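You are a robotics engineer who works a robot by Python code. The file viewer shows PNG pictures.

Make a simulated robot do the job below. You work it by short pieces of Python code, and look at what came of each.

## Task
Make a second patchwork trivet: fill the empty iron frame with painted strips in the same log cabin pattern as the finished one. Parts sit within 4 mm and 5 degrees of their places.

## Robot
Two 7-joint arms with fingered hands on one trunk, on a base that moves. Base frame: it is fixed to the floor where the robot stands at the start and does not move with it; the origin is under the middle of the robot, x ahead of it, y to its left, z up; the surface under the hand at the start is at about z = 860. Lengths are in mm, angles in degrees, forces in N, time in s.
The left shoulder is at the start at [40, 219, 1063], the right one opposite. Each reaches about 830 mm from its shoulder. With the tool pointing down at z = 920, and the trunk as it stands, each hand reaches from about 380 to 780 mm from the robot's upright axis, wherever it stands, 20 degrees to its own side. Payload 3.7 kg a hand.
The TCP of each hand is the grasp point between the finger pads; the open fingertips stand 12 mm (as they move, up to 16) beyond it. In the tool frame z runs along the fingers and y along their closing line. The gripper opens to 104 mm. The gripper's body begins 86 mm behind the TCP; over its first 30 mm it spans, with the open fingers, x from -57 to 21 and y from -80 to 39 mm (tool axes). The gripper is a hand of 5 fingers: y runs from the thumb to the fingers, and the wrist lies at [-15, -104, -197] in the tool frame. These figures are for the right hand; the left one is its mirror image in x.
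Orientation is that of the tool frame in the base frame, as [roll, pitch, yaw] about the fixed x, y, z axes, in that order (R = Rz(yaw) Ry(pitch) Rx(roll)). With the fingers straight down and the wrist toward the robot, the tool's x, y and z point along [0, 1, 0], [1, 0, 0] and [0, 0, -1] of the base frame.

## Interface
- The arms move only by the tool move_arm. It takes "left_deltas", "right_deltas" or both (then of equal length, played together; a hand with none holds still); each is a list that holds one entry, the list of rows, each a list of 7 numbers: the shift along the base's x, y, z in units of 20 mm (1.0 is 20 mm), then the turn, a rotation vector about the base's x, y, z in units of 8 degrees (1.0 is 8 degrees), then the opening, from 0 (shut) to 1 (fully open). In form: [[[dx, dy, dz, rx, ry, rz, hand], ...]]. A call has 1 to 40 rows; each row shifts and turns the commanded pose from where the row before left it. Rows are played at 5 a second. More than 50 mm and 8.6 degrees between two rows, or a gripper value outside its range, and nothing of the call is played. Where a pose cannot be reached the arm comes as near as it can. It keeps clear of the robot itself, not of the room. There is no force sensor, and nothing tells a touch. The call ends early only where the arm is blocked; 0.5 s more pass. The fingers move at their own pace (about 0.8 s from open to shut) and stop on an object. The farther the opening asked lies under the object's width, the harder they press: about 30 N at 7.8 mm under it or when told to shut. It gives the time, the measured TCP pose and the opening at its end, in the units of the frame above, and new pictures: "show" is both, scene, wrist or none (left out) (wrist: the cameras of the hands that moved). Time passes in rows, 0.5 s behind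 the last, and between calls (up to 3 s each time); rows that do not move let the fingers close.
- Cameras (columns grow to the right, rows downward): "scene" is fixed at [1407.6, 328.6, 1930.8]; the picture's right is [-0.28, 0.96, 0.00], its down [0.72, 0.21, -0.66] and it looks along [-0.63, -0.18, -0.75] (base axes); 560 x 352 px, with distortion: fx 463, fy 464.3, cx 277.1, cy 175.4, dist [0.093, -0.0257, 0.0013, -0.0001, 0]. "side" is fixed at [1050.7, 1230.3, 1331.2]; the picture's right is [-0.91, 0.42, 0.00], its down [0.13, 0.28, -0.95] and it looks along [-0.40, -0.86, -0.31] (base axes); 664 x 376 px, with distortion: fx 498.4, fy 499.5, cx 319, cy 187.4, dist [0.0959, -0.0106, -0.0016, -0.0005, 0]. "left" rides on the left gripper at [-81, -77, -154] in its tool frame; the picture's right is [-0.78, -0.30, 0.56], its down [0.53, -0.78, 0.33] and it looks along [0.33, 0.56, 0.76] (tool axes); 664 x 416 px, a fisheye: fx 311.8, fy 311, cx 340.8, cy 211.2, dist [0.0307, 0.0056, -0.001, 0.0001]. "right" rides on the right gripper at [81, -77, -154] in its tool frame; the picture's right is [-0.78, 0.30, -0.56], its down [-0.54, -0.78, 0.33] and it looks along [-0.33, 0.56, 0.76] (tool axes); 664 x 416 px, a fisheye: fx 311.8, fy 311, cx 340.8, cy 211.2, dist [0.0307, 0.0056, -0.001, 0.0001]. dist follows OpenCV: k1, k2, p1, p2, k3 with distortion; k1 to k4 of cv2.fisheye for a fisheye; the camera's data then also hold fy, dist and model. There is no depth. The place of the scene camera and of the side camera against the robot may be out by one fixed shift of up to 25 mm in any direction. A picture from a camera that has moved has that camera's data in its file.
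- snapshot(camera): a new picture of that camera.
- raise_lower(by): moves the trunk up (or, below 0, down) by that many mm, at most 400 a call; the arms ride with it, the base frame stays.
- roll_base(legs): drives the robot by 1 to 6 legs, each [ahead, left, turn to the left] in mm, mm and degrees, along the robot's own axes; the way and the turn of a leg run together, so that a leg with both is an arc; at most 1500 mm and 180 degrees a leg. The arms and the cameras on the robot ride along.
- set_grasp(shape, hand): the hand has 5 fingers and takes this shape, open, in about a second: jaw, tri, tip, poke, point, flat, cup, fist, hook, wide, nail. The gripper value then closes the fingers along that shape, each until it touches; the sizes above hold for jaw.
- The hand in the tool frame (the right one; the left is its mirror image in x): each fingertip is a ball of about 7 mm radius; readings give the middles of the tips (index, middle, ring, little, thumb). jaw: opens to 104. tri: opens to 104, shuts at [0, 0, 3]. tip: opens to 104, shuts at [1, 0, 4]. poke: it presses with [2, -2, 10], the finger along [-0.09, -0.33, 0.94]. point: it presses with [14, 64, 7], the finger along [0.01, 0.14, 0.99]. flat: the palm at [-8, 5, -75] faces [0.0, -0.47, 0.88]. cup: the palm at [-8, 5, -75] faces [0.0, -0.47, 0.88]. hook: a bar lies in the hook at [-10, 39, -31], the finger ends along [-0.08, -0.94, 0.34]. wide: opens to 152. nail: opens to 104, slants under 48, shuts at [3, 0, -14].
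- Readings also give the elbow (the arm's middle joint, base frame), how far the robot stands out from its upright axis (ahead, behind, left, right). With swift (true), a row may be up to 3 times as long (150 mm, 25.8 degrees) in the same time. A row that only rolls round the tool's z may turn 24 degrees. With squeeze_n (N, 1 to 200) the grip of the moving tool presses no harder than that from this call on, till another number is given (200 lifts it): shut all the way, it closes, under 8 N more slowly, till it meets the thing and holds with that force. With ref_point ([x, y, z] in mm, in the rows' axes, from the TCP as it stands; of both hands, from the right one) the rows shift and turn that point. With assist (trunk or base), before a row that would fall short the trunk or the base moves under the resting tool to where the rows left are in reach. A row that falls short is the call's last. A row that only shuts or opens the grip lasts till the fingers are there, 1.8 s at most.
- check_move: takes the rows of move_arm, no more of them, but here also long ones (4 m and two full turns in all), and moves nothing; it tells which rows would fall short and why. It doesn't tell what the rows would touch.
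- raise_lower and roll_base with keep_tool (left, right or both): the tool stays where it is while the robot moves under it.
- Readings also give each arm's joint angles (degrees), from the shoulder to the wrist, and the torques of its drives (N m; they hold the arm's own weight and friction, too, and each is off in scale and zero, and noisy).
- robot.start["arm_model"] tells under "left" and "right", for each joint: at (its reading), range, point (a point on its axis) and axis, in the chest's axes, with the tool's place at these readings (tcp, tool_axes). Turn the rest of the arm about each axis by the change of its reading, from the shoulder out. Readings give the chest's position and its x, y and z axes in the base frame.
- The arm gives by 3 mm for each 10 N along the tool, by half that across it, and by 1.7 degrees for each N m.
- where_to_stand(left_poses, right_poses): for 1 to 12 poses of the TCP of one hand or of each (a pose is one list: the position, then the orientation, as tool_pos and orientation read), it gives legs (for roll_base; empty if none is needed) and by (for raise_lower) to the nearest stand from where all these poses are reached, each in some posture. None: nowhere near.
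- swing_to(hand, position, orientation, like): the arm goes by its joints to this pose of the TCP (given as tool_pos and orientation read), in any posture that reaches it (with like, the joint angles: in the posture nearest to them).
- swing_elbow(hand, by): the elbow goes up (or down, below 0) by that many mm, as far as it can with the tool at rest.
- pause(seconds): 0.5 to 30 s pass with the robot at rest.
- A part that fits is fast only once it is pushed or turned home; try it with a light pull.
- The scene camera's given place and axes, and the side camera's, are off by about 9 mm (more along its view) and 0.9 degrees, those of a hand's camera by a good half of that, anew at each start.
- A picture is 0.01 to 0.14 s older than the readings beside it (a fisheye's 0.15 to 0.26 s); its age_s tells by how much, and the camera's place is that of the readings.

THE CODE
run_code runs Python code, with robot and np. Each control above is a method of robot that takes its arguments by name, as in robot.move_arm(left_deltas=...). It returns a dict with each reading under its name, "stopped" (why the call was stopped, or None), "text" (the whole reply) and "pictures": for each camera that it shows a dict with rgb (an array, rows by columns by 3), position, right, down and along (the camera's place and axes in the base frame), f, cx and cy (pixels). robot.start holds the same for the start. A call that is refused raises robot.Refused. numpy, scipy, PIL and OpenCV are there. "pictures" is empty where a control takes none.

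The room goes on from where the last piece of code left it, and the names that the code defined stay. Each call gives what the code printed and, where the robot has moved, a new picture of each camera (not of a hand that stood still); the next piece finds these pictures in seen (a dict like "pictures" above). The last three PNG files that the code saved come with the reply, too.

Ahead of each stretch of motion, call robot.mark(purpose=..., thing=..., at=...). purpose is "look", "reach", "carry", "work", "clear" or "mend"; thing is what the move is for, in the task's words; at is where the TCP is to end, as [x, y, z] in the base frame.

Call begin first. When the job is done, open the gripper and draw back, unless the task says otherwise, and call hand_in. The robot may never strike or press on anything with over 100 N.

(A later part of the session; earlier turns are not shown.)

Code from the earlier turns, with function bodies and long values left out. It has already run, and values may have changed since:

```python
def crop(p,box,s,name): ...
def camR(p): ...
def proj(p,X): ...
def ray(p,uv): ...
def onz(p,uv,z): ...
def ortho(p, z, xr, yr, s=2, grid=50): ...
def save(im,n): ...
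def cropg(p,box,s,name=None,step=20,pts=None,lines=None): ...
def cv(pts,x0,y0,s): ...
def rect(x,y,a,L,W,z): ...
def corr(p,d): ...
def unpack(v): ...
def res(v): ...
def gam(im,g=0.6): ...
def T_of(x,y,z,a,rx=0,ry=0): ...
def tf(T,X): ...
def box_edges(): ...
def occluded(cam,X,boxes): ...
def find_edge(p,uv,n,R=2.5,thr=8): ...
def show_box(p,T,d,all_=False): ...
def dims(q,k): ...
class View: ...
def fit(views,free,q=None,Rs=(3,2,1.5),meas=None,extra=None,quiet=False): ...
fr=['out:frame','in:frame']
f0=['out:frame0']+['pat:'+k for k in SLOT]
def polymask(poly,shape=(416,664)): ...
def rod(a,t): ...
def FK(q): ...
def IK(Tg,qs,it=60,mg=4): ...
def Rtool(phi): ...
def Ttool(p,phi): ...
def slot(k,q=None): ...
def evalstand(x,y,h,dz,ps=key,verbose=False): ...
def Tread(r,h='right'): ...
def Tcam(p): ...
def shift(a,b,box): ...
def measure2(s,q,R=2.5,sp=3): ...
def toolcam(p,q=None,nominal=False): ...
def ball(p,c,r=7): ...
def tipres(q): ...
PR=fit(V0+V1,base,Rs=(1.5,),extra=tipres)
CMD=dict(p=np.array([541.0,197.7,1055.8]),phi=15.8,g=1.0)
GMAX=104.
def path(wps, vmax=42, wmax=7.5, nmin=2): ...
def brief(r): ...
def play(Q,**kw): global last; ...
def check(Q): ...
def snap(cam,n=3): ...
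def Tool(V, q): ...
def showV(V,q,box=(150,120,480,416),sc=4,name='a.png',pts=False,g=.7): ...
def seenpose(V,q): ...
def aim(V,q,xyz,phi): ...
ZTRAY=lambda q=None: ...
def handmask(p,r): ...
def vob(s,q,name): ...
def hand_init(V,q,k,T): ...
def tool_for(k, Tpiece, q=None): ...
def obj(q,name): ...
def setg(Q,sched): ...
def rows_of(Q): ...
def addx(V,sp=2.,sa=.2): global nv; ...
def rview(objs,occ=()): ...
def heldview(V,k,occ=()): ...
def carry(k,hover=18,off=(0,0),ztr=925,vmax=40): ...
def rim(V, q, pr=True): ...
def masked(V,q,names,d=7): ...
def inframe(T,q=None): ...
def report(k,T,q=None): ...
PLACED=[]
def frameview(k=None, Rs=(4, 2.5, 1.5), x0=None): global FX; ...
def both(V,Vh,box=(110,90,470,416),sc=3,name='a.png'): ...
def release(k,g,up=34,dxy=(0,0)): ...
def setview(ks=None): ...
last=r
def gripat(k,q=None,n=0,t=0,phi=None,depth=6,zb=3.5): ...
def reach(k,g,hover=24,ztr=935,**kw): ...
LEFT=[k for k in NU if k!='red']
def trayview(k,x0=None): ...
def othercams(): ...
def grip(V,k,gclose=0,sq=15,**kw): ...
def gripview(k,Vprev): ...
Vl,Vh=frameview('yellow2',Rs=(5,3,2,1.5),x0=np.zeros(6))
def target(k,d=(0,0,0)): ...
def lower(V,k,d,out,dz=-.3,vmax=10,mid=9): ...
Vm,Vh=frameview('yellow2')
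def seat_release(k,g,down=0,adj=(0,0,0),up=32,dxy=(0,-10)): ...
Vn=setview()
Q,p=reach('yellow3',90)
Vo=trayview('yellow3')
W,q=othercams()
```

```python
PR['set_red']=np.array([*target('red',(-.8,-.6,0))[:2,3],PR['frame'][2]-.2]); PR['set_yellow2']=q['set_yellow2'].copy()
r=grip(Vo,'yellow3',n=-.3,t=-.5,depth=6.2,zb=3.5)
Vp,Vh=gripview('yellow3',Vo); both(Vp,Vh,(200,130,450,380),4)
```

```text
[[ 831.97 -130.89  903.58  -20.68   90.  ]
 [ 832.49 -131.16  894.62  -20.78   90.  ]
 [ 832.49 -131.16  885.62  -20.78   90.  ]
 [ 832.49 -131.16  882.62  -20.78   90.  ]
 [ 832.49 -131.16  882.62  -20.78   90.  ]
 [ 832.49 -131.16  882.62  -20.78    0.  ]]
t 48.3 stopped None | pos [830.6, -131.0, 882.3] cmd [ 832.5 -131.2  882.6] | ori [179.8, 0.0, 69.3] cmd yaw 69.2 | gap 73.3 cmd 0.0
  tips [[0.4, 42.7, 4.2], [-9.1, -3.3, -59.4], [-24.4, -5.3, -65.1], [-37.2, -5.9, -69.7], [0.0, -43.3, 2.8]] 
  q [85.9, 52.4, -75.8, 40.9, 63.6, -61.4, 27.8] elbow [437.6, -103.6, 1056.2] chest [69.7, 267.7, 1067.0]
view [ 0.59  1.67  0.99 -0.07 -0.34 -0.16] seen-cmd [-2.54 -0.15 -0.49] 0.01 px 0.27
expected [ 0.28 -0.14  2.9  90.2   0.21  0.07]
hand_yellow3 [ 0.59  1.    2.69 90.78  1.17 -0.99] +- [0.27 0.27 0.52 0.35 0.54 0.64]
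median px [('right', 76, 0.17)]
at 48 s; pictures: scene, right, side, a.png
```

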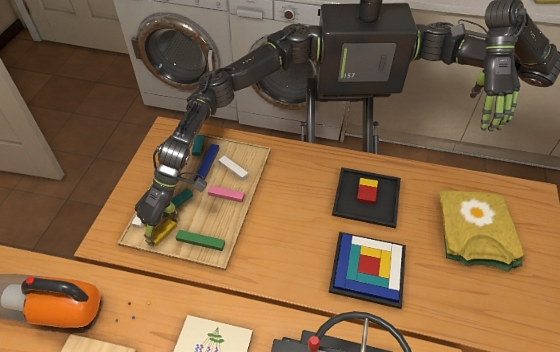

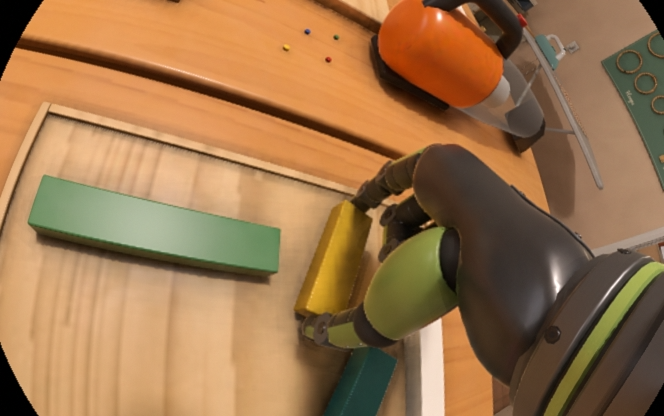

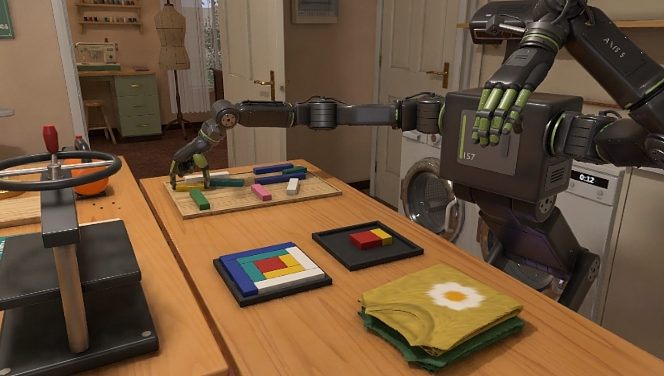

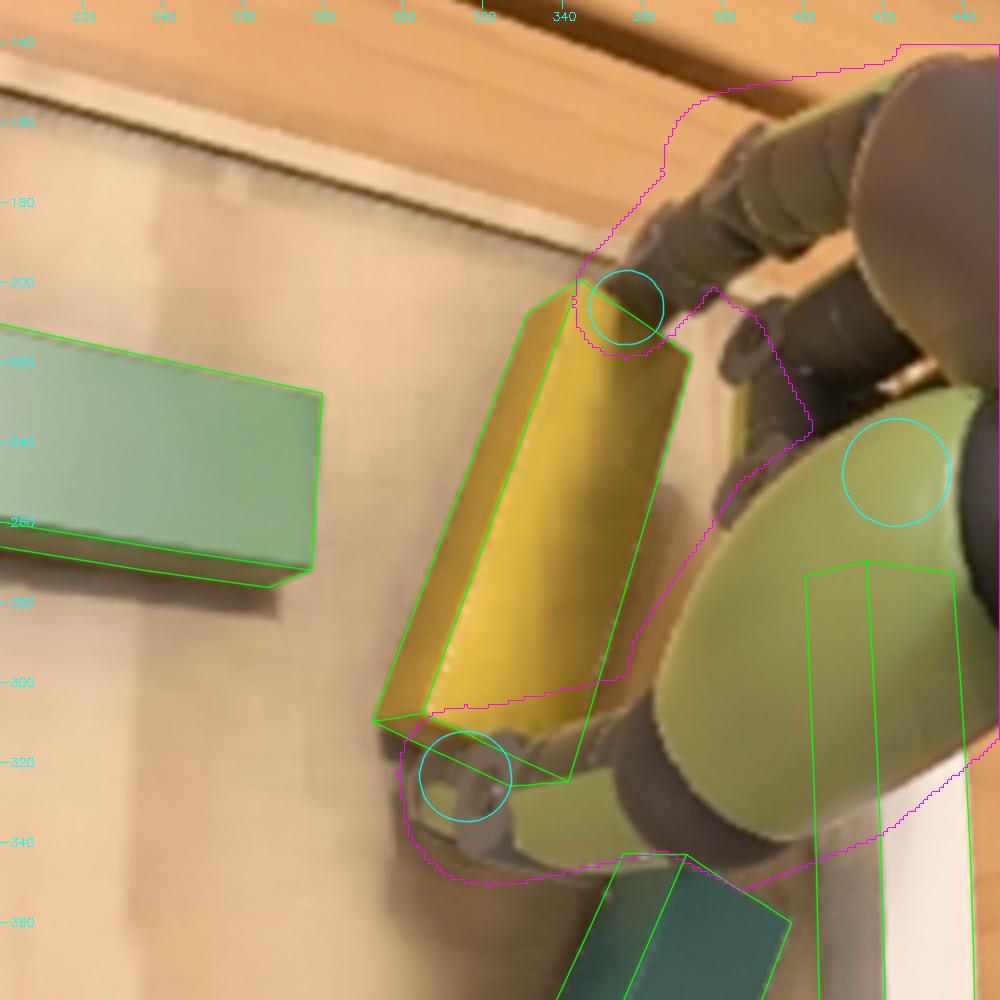

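```python
LEFT.remove('yellow3')
Q,p=carry('yellow3',hover=22,off=(0,3),ztr=925,vmax=44); check(Q)
robot.mark(purpose='carry',thing='long yellow strip',at=[float(x) for x in p.round()])
r=play(Q)
Vq,Vh=frameview('yellow3',Rs=(5,3,2,1.5),x0=np.zeros(6)); both(Vq,Vh,(110,60,520,416))
```

```text
every row is in reach
right fingertips at the last pose, as now bent (base frame): [[585.0, 421.0, 897.0], [540.0, 411.0, 960.0], [537.0, 395.0, 966.0], [537.0, 383.0, 971.0], [499.0, 419.0, 898.0]]
t 52.5 stopped None | pos [542.7, 418.9, 900.9] cmd [543.5 420.3 901.2] | ori [-179.8, 0.0, 90.7] cmd yaw 90.9 | gap 72.7 cmd 0.0
  tips [[0.3, 42.7, 4.1], [-9.8, -1.7, -59.0], [-24.5, -5.0, -65.3], [-36.8, -4.5, -69.9], [0.8, -43.5, 3.2]] 
  q [89.5, 11.1, -83.8, 97.9, 53.5, -101.9, 95.8] elbow [482.1, 113.0, 1067.6] chest [70.8, 269.2, 1069.0]
view [ 1.76  3.64  0.86 -0.01  0.   -0.12] seen-cmd [-0.64 -3.69 -0.82] -0.02 px 0.26
hand_yellow3 [ 1.28  1.12  2.57 89.73  1.21  0.02] +- [0.27 0.35 0.51 0.39 0.59 0.72]
median px [('right', 73, 0.18)]
  yellow3  off dx dy dz dyaw rx ry [ 0.78  1.27 20.67 -1.07  1.1  -0.13]
at 52 s; pictures: scene, right, side, a.png
```

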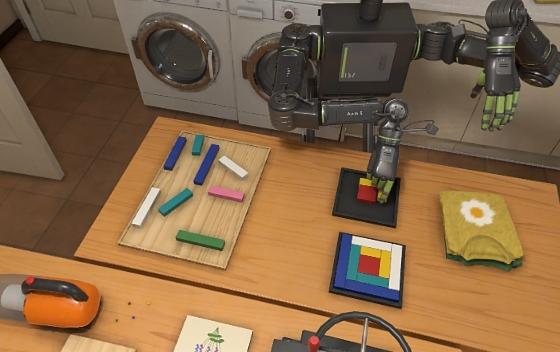

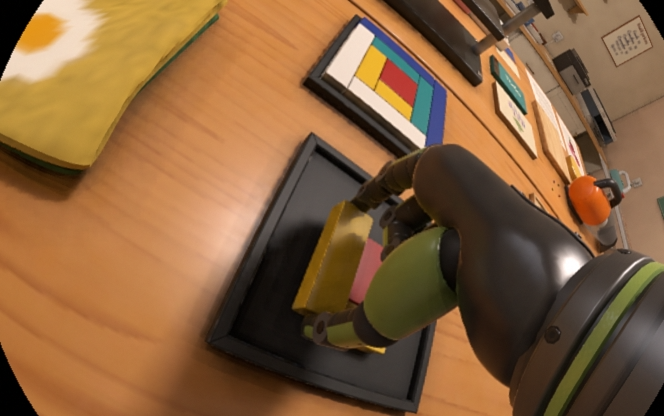

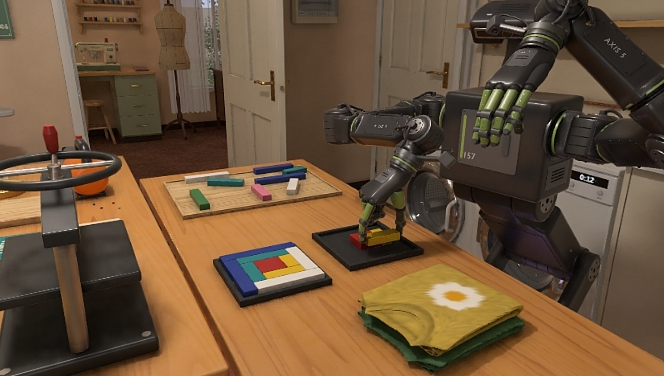

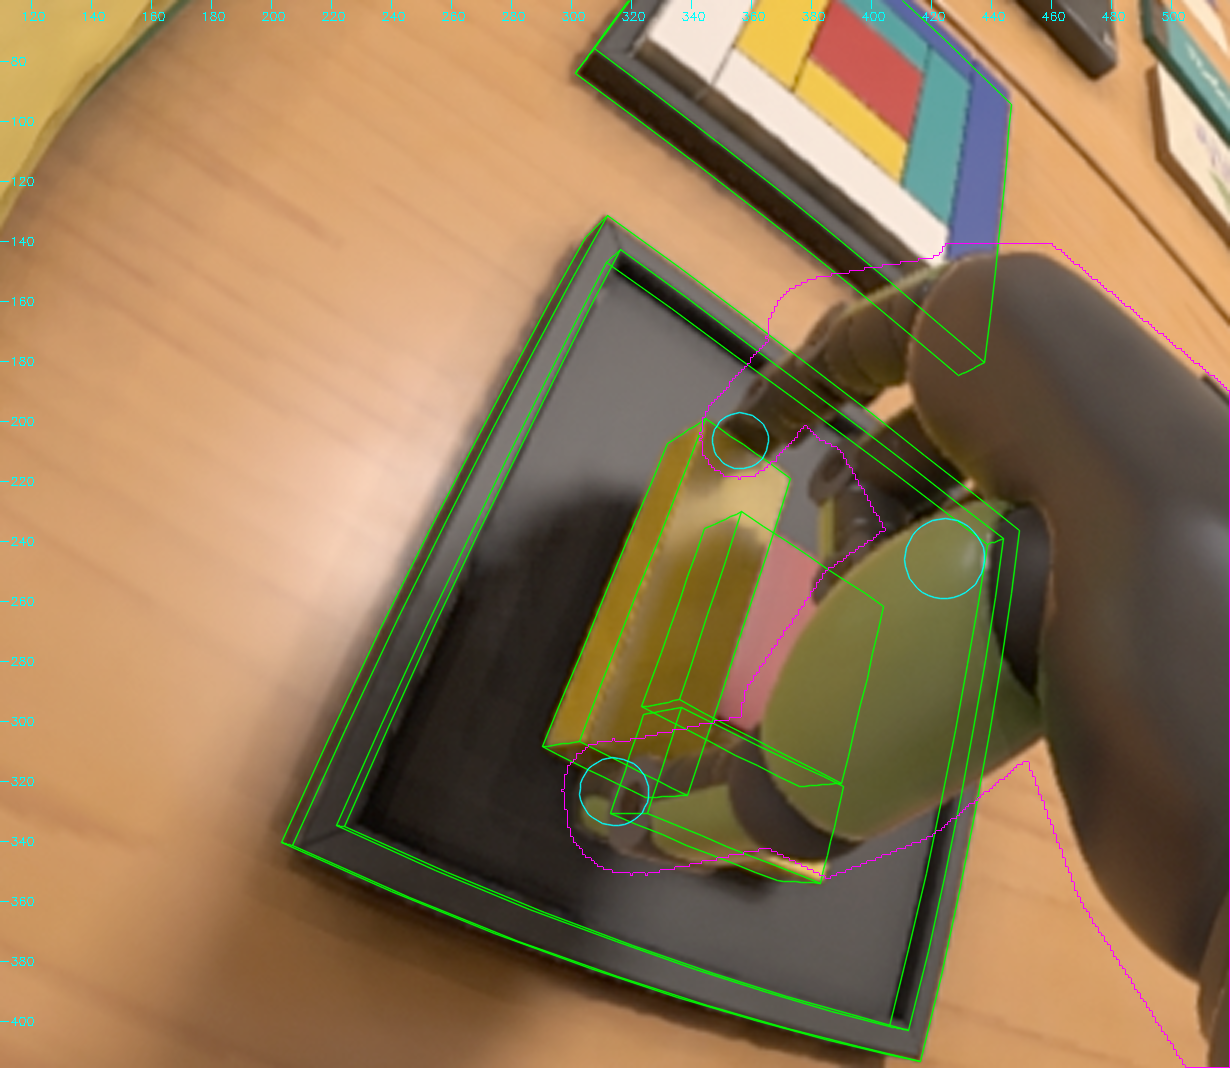

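```python
PR['hand_yellow3'][3]=90.1; PR['hand_yellow3'][0]=1.0
r=lower(Vq,'yellow3',(.4,-.3,0),(0,2),dz=-1.2,mid=11)
Vr,Vh=frameview('yellow3'); both(Vr,Vh,(250,170,420,370),5)
```

```text
[[543.38 420.67 899.48   1.14   0.  ]
 [543.19 421.01 894.15   1.57   0.  ]
 [543.19 419.41 886.47   1.57   0.  ]
 [543.19 419.02 881.15   1.57   0.  ]
 [543.19 419.02 879.36   1.57   0.  ]]
t 54.5 stopped None | pos [542.0, 418.8, 880.1] cmd [543.2 419.  879.4] | ori [-179.8, 0.0, 91.4] cmd yaw 91.6 | gap 72.7 cmd 0.0
  tips [[0.3, 42.7, 4.1], [-9.8, -1.7, -59.0], [-24.5, -5.0, -65.3], [-36.8, -4.5, -69.9], [-1.2, -44.7, 2.6]] 
  q [87.2, 11.6, -85.3, 98.5, 51.2, -100.3, 96.3] elbow [482.2, 111.4, 1055.5] chest [70.8, 269.2, 1069.0]
view [ 2.05  0.31  0.76 -0.15 -0.01  0.05] seen-cmd [-0.91 -2.04  0.75] -0.43 px 0.23
hand_yellow3 [ 1.41  1.23  3.13 89.7   1.55 -0.44] +- [0.25 0.24 0.48 0.24 0.56 0.42]
median px [('right', 80, 0.19)]
  yellow3  off dx dy dz dyaw rx ry [ 0.1   1.77  0.94 -0.82  1.5  -0.79]
at 55 s; pictures: scene, right, side, a.png
```

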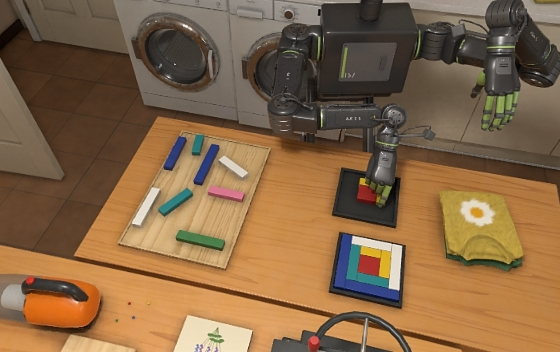

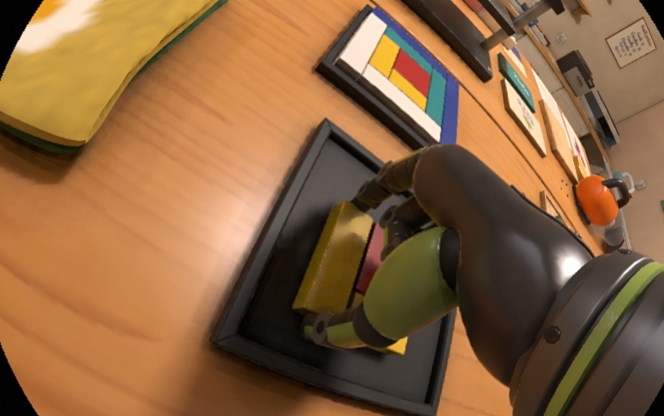

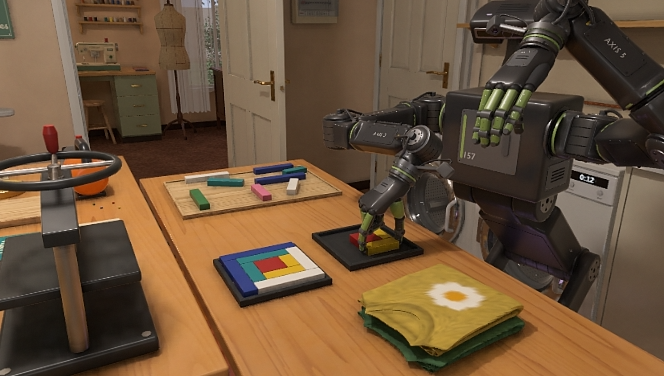

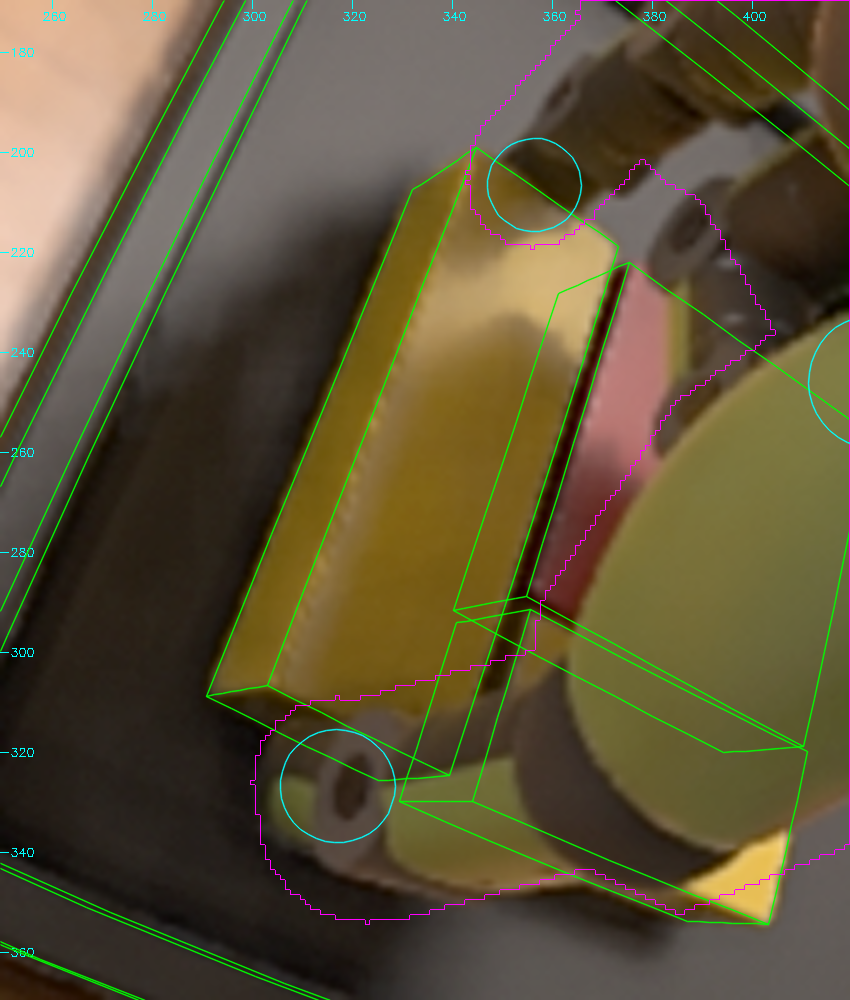

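```python
Q=seat_release('yellow3',90,down=.5,adj=(.3,-2.1,.5)); print(Q)
robot.mark(purpose='clear',thing='long yellow strip',at=[float(x) for x in Q[-1,:3].round()])
r=play(Q)
Vs_=setview(['yellow3']); both(Vs_,None,(150,110,480,416),3,'c.png')
Q,p=reach('teal3',90); check(Q)
robot.mark(purpose='reach',thing='short teal strip',at=[float(x) for x in p.round()])
r=play(Q)
Vt=trayview('teal3'); showV(Vt,PR,(110,90,500,416),3)
W,q=othercams(); W.objs=fr+['set:'+s for s in PLACED]; W.draw(q,(495,85,664,265),5,'b.png',g=.7)
```

```text
[[543.49 416.92 878.86   2.07   0.  ]
 [543.49 416.92 878.86   2.07  90.  ]
 [543.49 416.92 883.66   2.07  90.  ]
 [543.49 416.92 896.46   2.07  90.  ]
 [543.49 410.92 907.02   2.07  90.  ]
 [543.49 406.92 910.86   2.07  90.  ]]
t 56.8 stopped None | pos [542.2, 406.2, 910.3] cmd [543.5 406.9 910.9] | ori [-179.7, 0.0, 91.9] cmd yaw 92.1 | gap 93.0 cmd 90.0
  tips [[-0.2, 51.8, 4.4], [-9.8, -4.4, -46.6], [-25.0, -7.8, -55.2], [-35.8, -8.1, -61.1], [0.0, -53.3, 2.8]] 
  q [90.0, 13.7, -83.0, 100.6, 54.4, -102.1, 94.7] elbow [484.5, 98.9, 1074.3] chest [70.2, 269.8, 1073.0]
view [-0.3  -0.24  1.8  -0.04  0.21 -0.02] seen-cmd [-0.62 -1.26 -0.41] -0.41 px 0.28
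  red      off dx dy dz dyaw rx ry [-0.8 -0.6  0.  -0.2  0.   0. ]
  yellow2  off dx dy dz dyaw rx ry [-0.84 -1.79  0.    0.83  0.    0.  ]
  yellow3  off dx dy dz dyaw rx ry [ 0.38 -2.16  0.    0.88  0.    0.  ]
every row is in reach
right fingertips at the last pose, as now bent (base frame): [[555.0, -151.0, 903.0], [501.0, -171.0, 954.0], [502.0, -187.0, 962.0], [503.0, -198.0, 968.0], [452.0, -172.0, 904.0]]
t 60.9 stopped None | pos [503.2, -161.5, 908.1] cmd [ 504.1 -161.   906.5] | ori [-179.9, 0.2, 101.4] cmd yaw 101.4 | gap 93.0 cmd 90.0
  tips [[-0.2, 51.8, 4.4], [-9.8, -4.4, -46.6], [-25.0, -7.8, -55.2], [-35.8, -8.1, -61.1], [0.0, -53.3, 2.8]] 
  q [91.0, 118.5, -82.1, 116.4, 91.5, -61.2, 2.8] elbow [118.4, -241.9, 1063.6] chest [69.6, 267.9, 1061.4]
view [ 1.4   0.97 -0.18  0.06 -0.12  0.03] seen-cmd [-1.64 -0.6   0.88] -0.04 px 0.17 teal3 [ 502.63 -161.33   10.92] [-0.43  0.13 -0.51]
left camera [ 3.65 -0.2  -1.78  0.16  0.11 -0.03] 0.21
  red      off dx dy dz dyaw rx ry [-0.93 -0.88  0.    0.6   0.    0.  ]
  yellow2  off dx dy dz dyaw rx ry [-0.7  -1.98  0.    1.28  0.    0.  ]
  yellow3  off dx dy dz dyaw rx ry [ 0.7  -1.52  0.    1.05  0.    0.  ]
at 61 s; pictures: scene, right, side, c.png, a.png, b.png
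```

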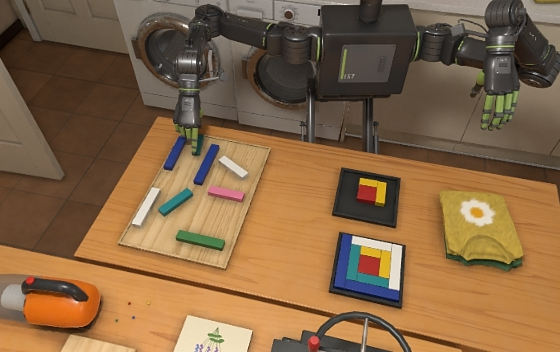

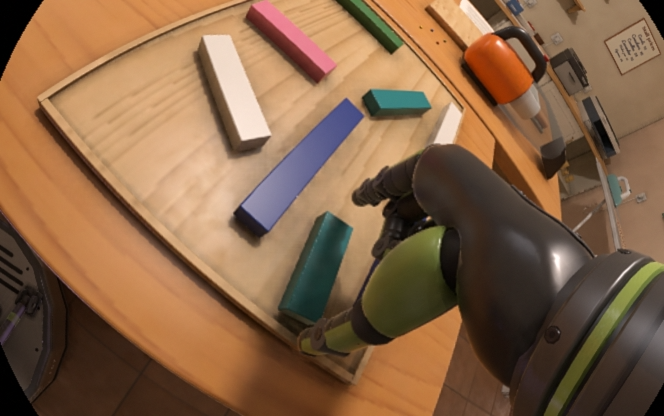

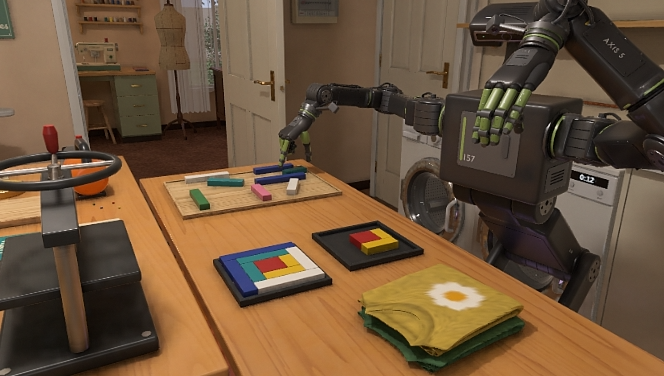

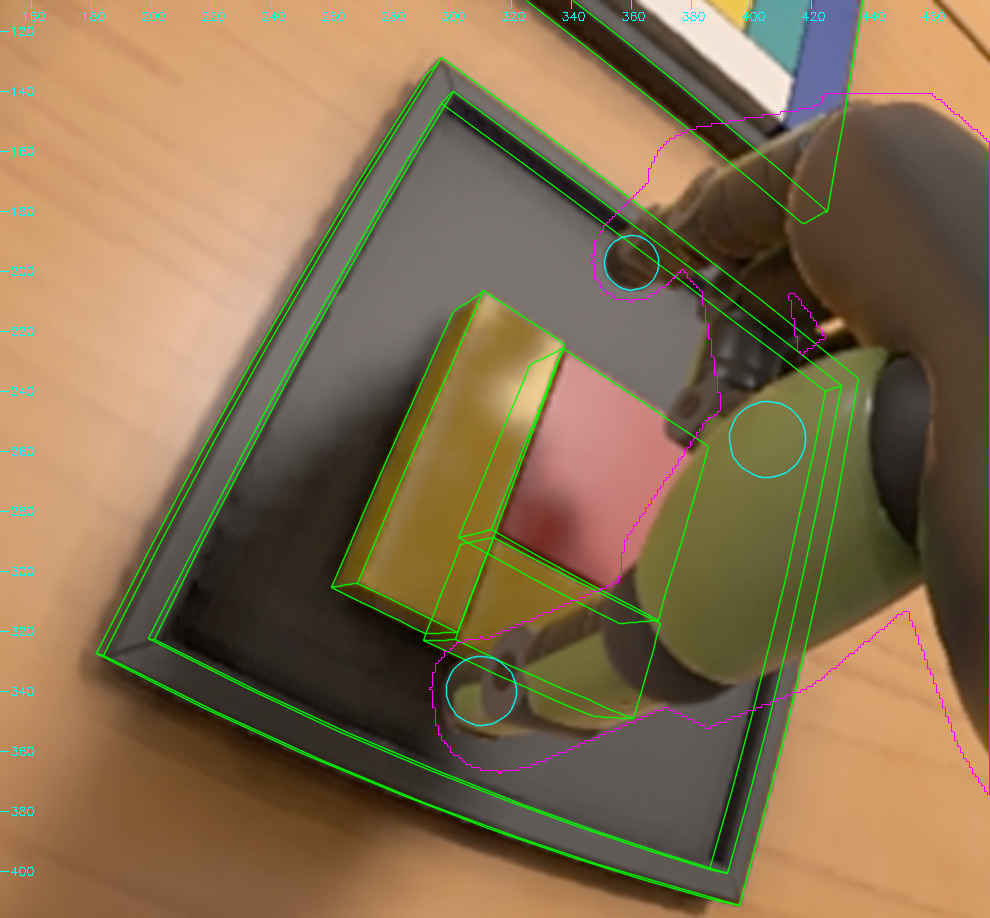

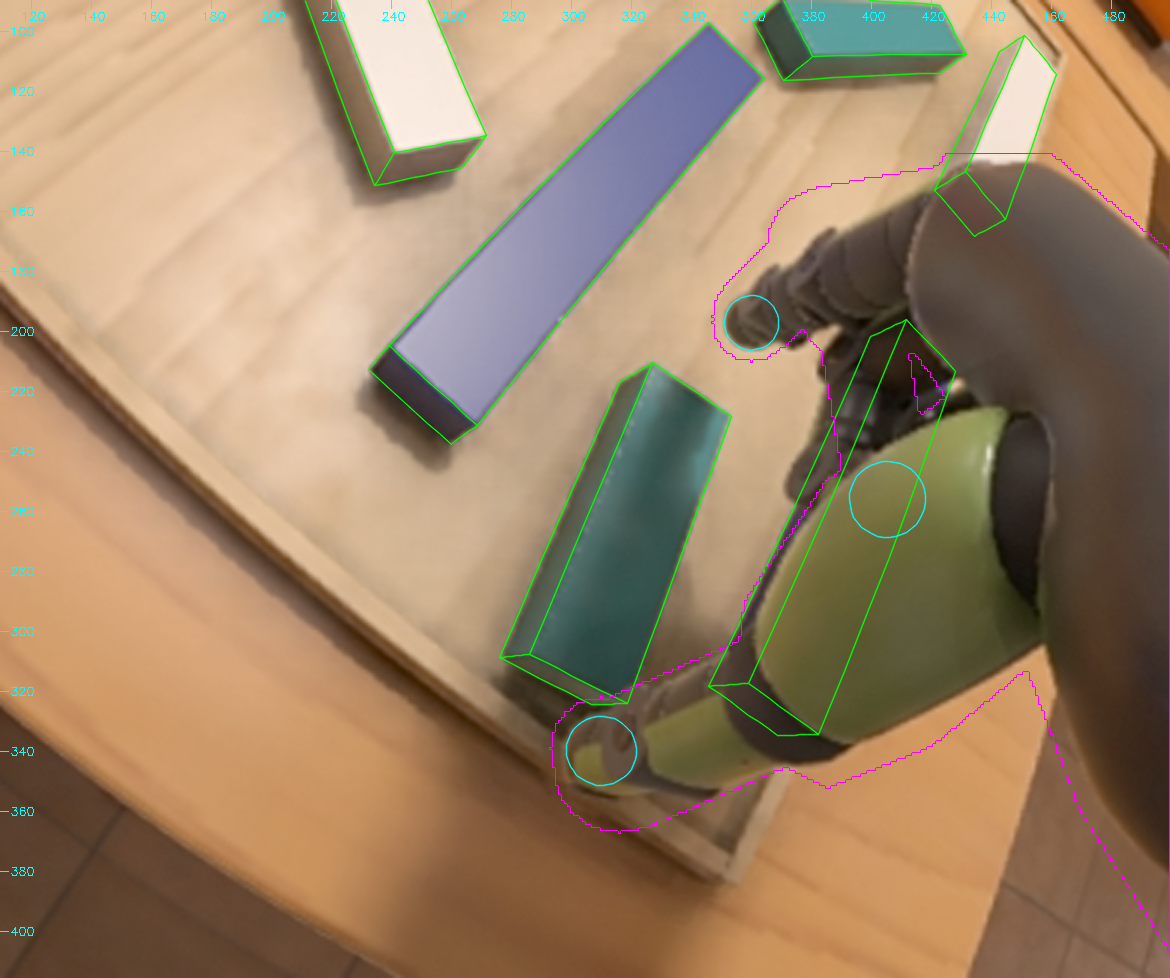

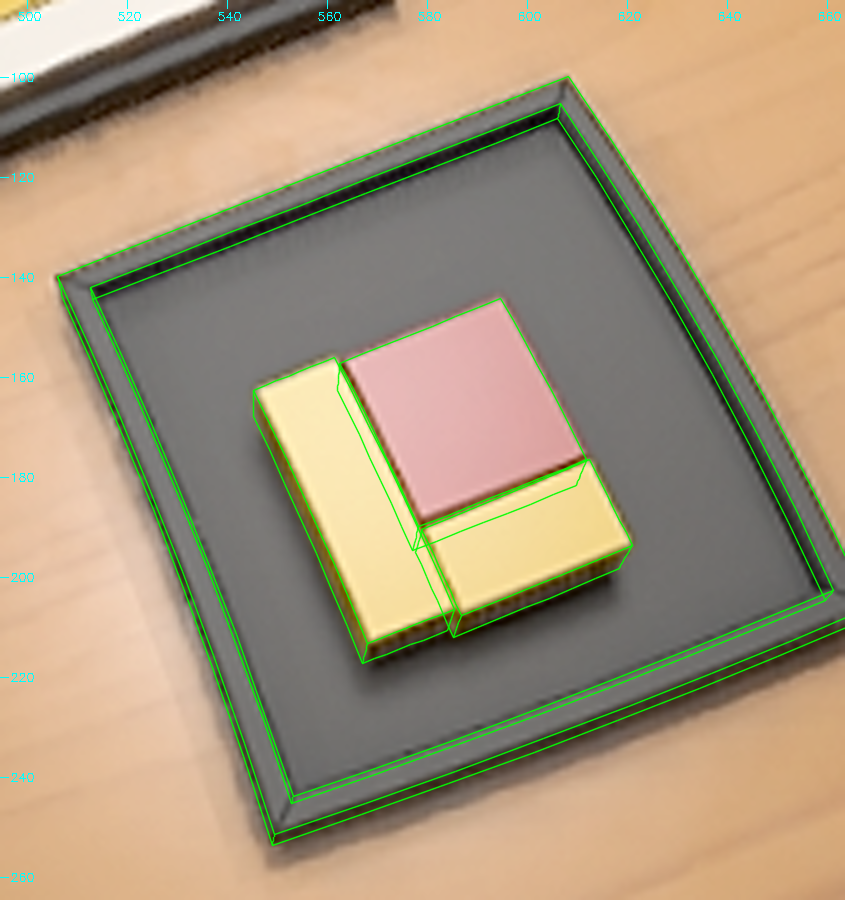

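```python
for k in PLACED: PR['set_'+k]=q['set_'+k].copy()
r=grip(Vt,'teal3',n=0,t=0,depth=6.0,zb=3.5)
Vu,Vh=gripview('teal3',Vt); both(Vu,Vh,(200,130,450,380),3,'b.png')
h=PR['hand_teal3']
assert 70<last['right_finger_gap']<77 and abs(h[0])<2.5 and abs(h[4])<4 and abs(h[5])<4
LEFT.remove('teal3')
Q,p=carry('teal3',hover=22,off=(3,0),ztr=925,vmax=44); check(Q)
robot.mark(purpose='carry',thing='short teal strip',at=[float(x) for x in p.round()])
r=play(Q)
Vv,Vh=frameview('teal3',Rs=(5,3,2,1.5),x0=np.zeros(6)); both(Vv,Vh,(110,60,520,416))
```

```text
[[ 504.16 -160.85  903.42   11.19   90.  ]
 [ 504.26 -160.74  894.09   10.96   90.  ]
 [ 504.26 -160.74  884.76   10.96   90.  ]
 [ 504.26 -160.74  881.65   10.96   90.  ]
 [ 504.26 -160.74  881.65   10.96   90.  ]
 [ 504.26 -160.74  881.65   10.96    0.  ]]
t 63.5 stopped None | pos [502.8, -161.2, 882.7] cmd [ 504.3 -160.7  881.7] | ori [-179.8, 0.2, 100.9] cmd yaw 101.0 | gap 71.6 cmd 0.0
  tips [[-0.4, 44.2, 4.6], [-9.3, -3.6, -52.2], [-25.1, -6.6, -59.7], [-35.6, -6.9, -66.7], [0.5, -43.0, 3.4]] 
  q [89.8, 118.9, -86.3, 116.9, 89.4, -56.3, 3.6] elbow [113.0, -246.3, 1064.1] chest [69.5, 268.0, 1061.4]
view [ 0.98  0.33  0.24  0.05 -0.07  0.07] seen-cmd [-1.42 -0.22  1.16] -0.05 px 0.19
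expected [ -0.33   0.29   2.22 -89.99  -0.07  -0.2 ]
hand_teal3 [ -1.27  -0.87   1.33 -89.54   1.28   0.13] +- [0.31 0.86 0.55 0.67 0.76 1.22]
median px [('right', 63, 0.15)]
every row is in reach
right fingertips at the last pose, as now bent (base frame): [[595.0, 436.0, 899.0], [605.0, 388.0, 955.0], [621.0, 386.0, 963.0], [632.0, 386.0, 969.0], [597.0, 349.0, 900.0]]
t 67.8 stopped None | pos [596.5, 391.7, 902.5] cmd [596.4 392.7 902.6] | ori [-179.8, 0.2, -178.9] cmd yaw 181.2 | gap 70.5 cmd 0.0
  tips [[-0.4, 44.2, 4.6], [-9.4, -1.9, -59.5], [-24.3, -3.2, -65.5], [-36.8, -4.8, -69.4], [0.1, -42.2, 3.4]] 
  q [88.5, 26.8, -80.3, 79.0, 102.0, -64.8, -25.7] elbow [484.1, 29.0, 1060.1] chest [71.0, 268.1, 1063.3]
view [ 0.32 -0.38  1.55 -0.02 -0.02  0.1 ] seen-cmd [-1.24 -0.29 -0.72] -0.32 px 0.31
hand_teal3 [ -0.88  -0.42   2.83 -89.49  -0.63  -0.4 ] +- [0.33 0.33 0.56 0.48 0.84 0.7 ]
median px [('right', 45, 0.18)]
  teal3    off dx dy dz dyaw rx ry [ 2.89  0.47 22.37 -0.28 -0.59 -0.25]
at 68 s; pictures: scene, right, side, b.png, a.png
```

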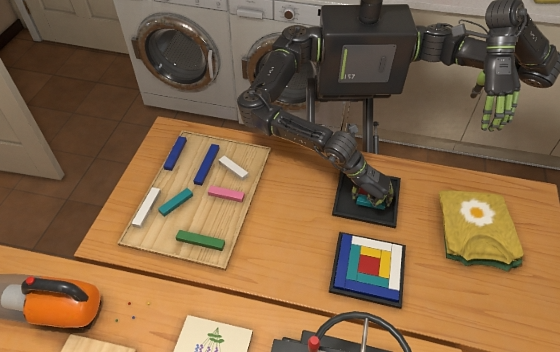

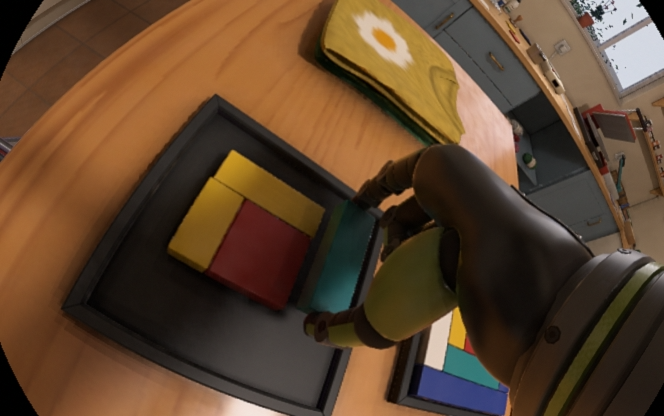

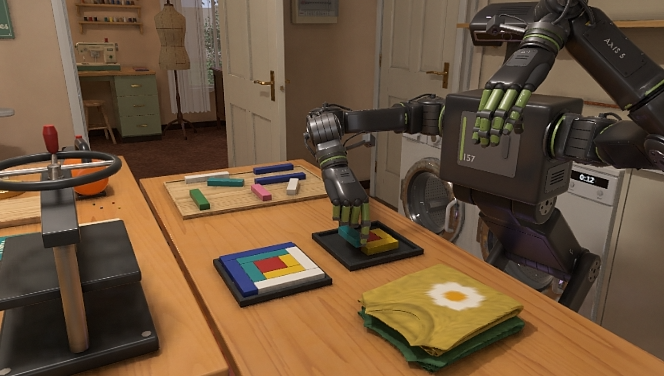

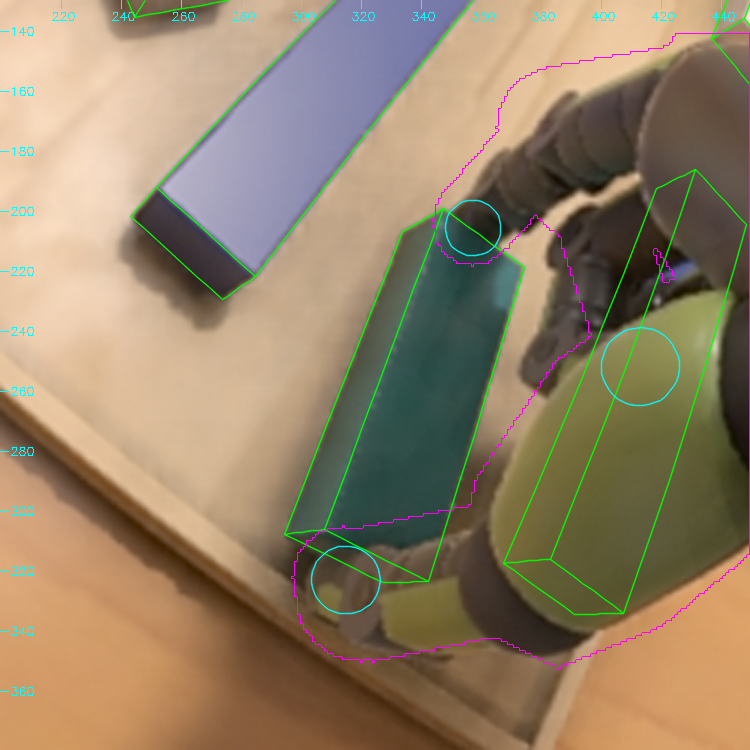

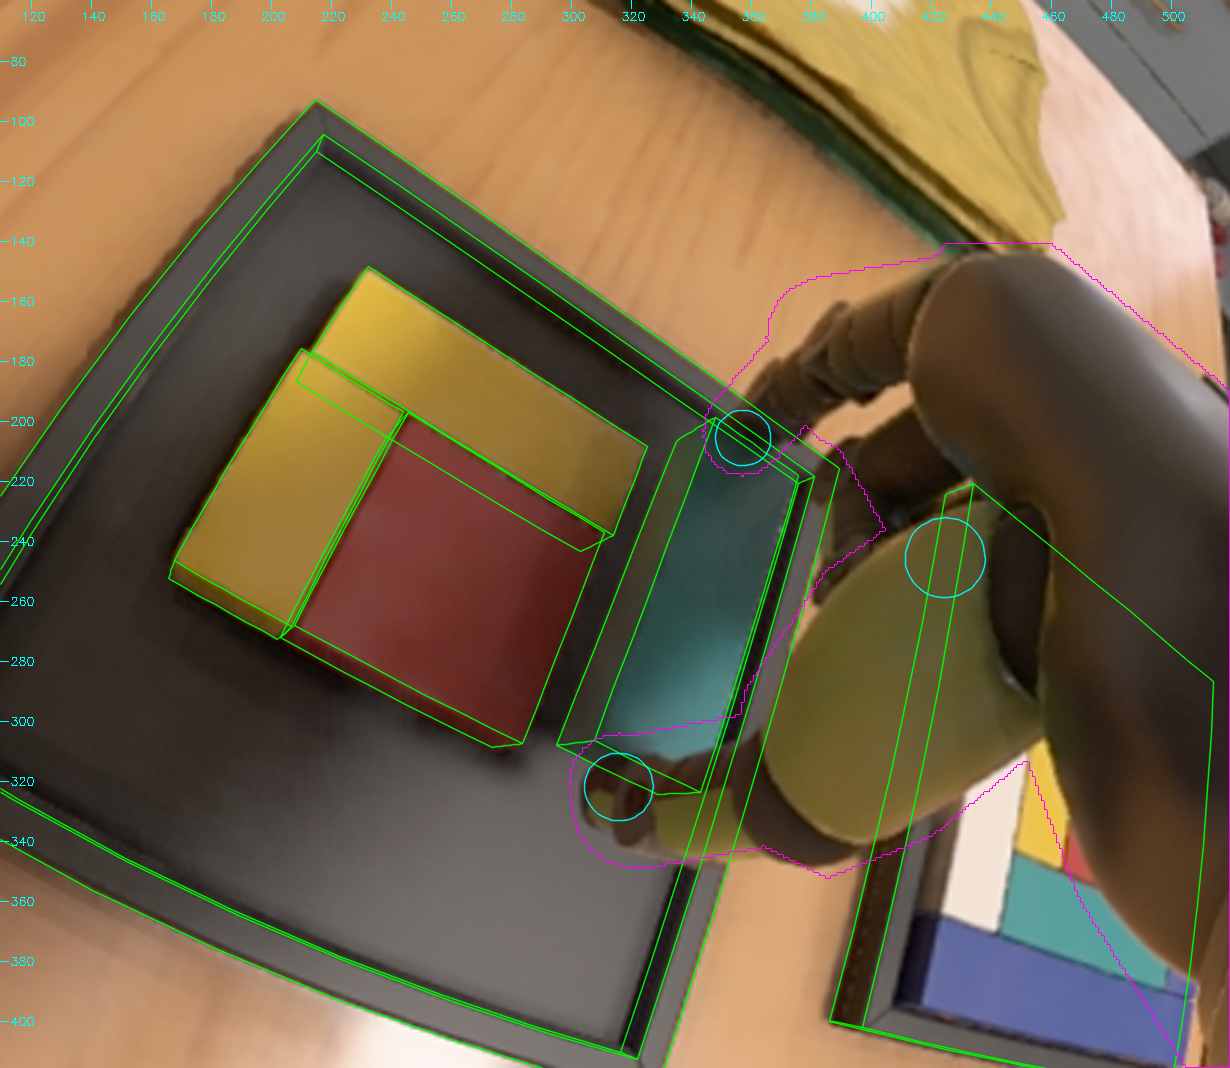

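```python
PR['hand_teal3'][:3]=[-.9,-.3,2.3]
r=lower(Vv,'teal3',(0,0,0),(2.4,0),dz=-1.0,mid=11)
Vw,Vh=frameview('teal3'); both(Vw,Vh,(150,120,420,370),4)
```

```text
[[596.39 392.59 900.72  91.28   0.  ]
 [595.98 392.31 895.14  91.46   0.  ]
 [594.08 392.31 887.15  91.46   0.  ]
 [593.54 392.31 881.6   91.46   0.  ]
 [593.54 392.31 879.74  91.46   0.  ]]
t 69.1 stopped None | pos [591.4, 392.4, 880.0] cmd [593.5 392.3 879.7] | ori [-179.8, 0.0, -178.4] cmd yaw 181.5 | gap 70.5 cmd 0.0
  tips [[-0.4, 44.2, 4.6], [-9.4, -1.9, -59.5], [-24.3, -3.2, -65.5], [-36.8, -4.8, -69.4], [0.1, -42.2, 3.4]] 
  q [85.9, 27.0, -80.8, 79.8, 100.6, -63.0, -26.5] elbow [479.6, 27.4, 1045.9] chest [70.9, 268.2, 1063.3]
view [-2.37  0.13  2.08 -0.21  0.57  0.21] seen-cmd [-0.31 -0.01 -1.7 ] -0.4 px 0.4
hand_teal3 [ -1.25  -0.7    2.05 -89.     1.21   0.95] +- [0.35 0.33 0.63 0.4  0.84 0.65]
median px [('right', 39, 0.19)]
  teal3    off dx dy dz dyaw rx ry [ 1.28  0.64 -2.22  0.4   0.88  1.02]
at 69 s; pictures: scene, right, side, a.png
```

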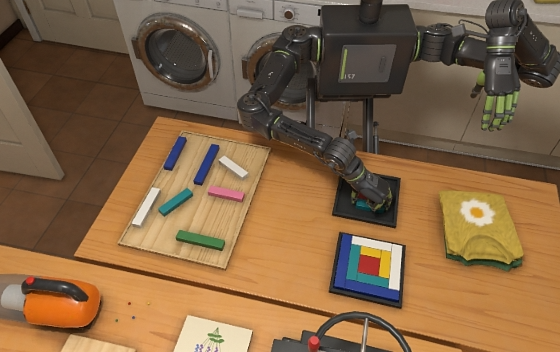

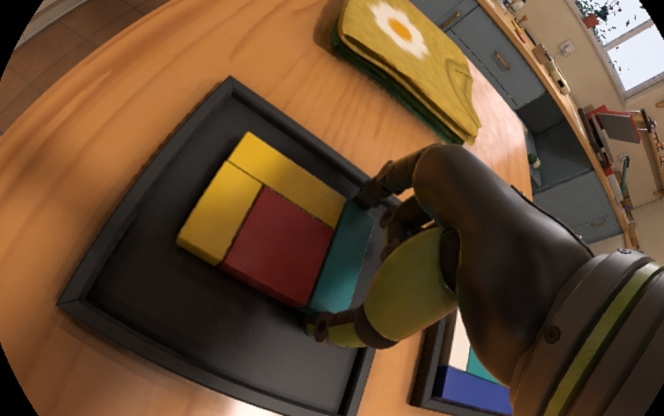

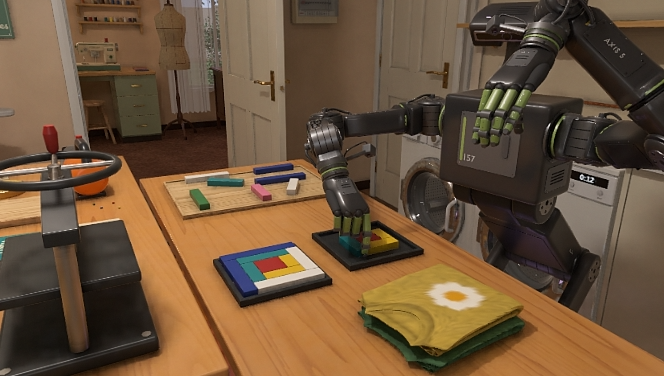

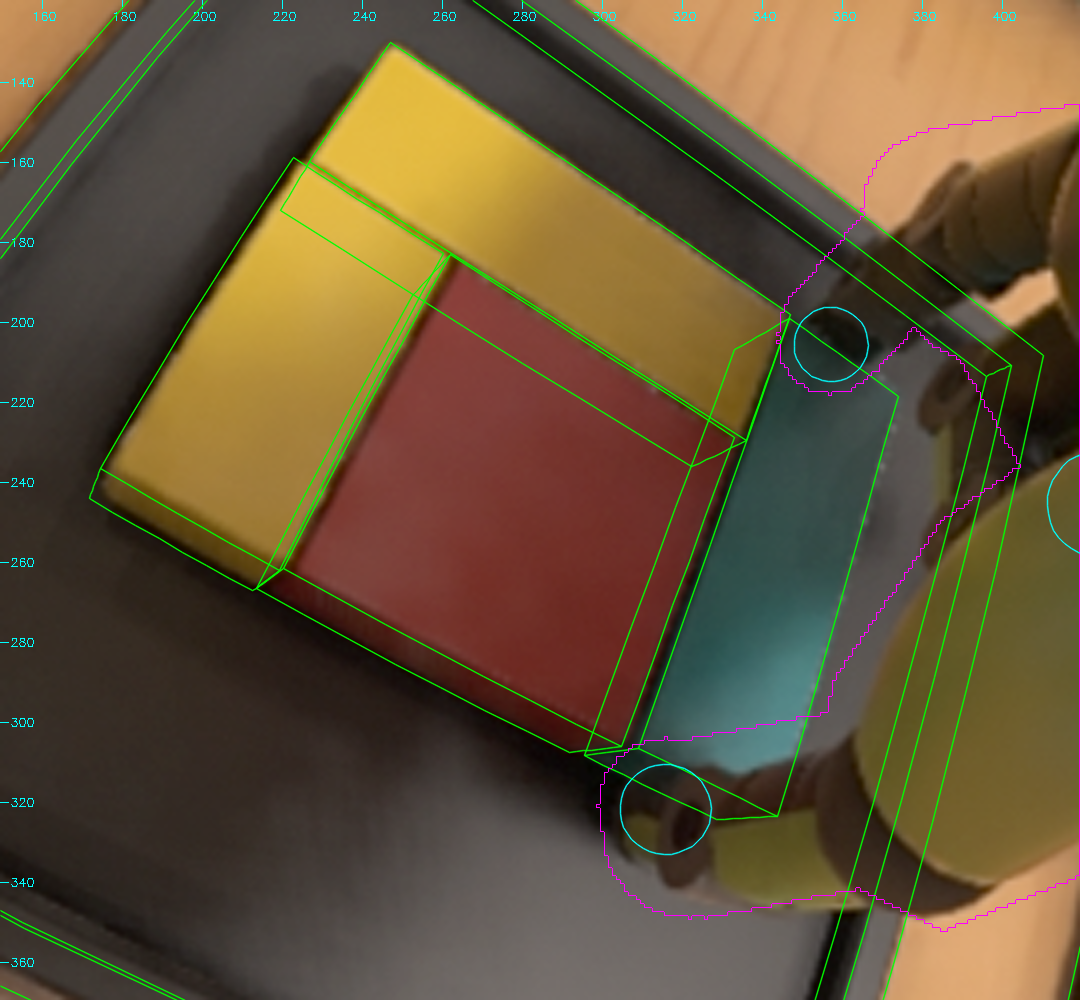

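```python
Q=seat_release('teal3',88,down=0,up=36); PR['set_teal3'][0]-=1.2; PR['set_yellow3'][0]-=1.0
robot.mark(purpose='clear',thing='short teal strip',at=[float(x) for x in Q[-1,:3].round()])
r=play(Q)
def setview(ks=None):
    V=rview(fr+f0+['set:'+s for s in PLACED]); PR[V.extra]=np.zeros(6); allo=V.objs
    V.objs=fr+f0; V.occ=allo[len(V.objs):]; q=fit([V],[V.extra],Rs=(5,3,2),quiet=True); V.objs=allo; V.occ=[]
    ks=ks or PLACED; q=fit([V],[V.extra]+['set_'+k for k in ks],q=q,Rs=(2.5,1.5,1.2),quiet=True); PR.update(q)
    print('view',PR[V.extra],'seen-cmd',seenpose(V,q)[0]-V.cmd['p'],round(seenpose(V,q)[1]-V.cmd['phi'],2),'px',np.median(np.abs(V.res(q,True))).round(2))
    for k in PLACED: report(k,obj(PR,'set:'+k)[0])
    return V
Vx=setview(); both(Vx,None,(60,70,420,416),3,'c.png')
robot.mark(purpose='reach',thing='long teal strip',at=[727,-138,880])
r=robot.set_grasp(shape='wide',hand='right'); last=r; CMD['g']=1.0; GMAX=152.; brief(r)
Sg=snap('side'); Sg['rgb']=gam(Sg['rgb'],.7); cropg(Sg,(290,140,430,270),7,'a.png')
```

```text
t 71.1 stopped None | pos [593.3, 381.5, 917.3] cmd [593.5 382.3 915.7] | ori [-179.8, 0.1, -178.5] cmd yaw 181.5 | gap 89.5 cmd 88.0
  tips [[-0.2, 50.6, 3.6], [-9.2, -4.0, -48.4], [-24.2, -7.7, -55.0], [-36.1, -8.2, -62.3], [0.5, -53.1, 3.2]] 
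  q [88.9, 28.2, -78.5, 80.3, 102.4, -67.0, -25.8] elbow [484.3, 20.5, 1060.8] chest [70.9, 268.1, 1063.3]
view [-1.09  0.4   2.69  0.01 -0.    0.05] seen-cmd [-1.54  0.37 -2.33] 0.04 px 0.21
  red      off dx dy dz dyaw rx ry [-0.71 -0.61  0.    0.43  0.    0.  ]
  yellow2  off dx dy dz dyaw rx ry [-0.8  -2.19  0.    0.8   0.    0.  ]
  yellow3  off dx dy dz dyaw rx ry [-0.76 -1.68  0.    0.57  0.    0.  ]
  teal3    off dx dy dz dyaw rx ry [-0.83 -1.29  0.    0.24  0.    0.  ]
t 72.0 stopped None | pos [593.4, 381.9, 917.1] cmd [593.5 382.3 915.7] | ori [-179.8, 0.0, -178.4] cmd yaw 181.5 | gap 150.9 cmd 152.0
  tips [[5.9, 80.8, -14.1], [-10.9, 76.5, -11.5], [-29.3, 74.5, -11.9], [-45.5, 71.1, -29.7], [-1.3, -83.4, -14.7]] 
  q [88.9, 28.1, -78.5, 80.2, 102.5, -67.0, -25.8] elbow [483.0, 18.9, 1059.1] chest [71.0, 268.2, 1063.3]
at 72 s; pictures: scene, right, side, c.png, a.png
```

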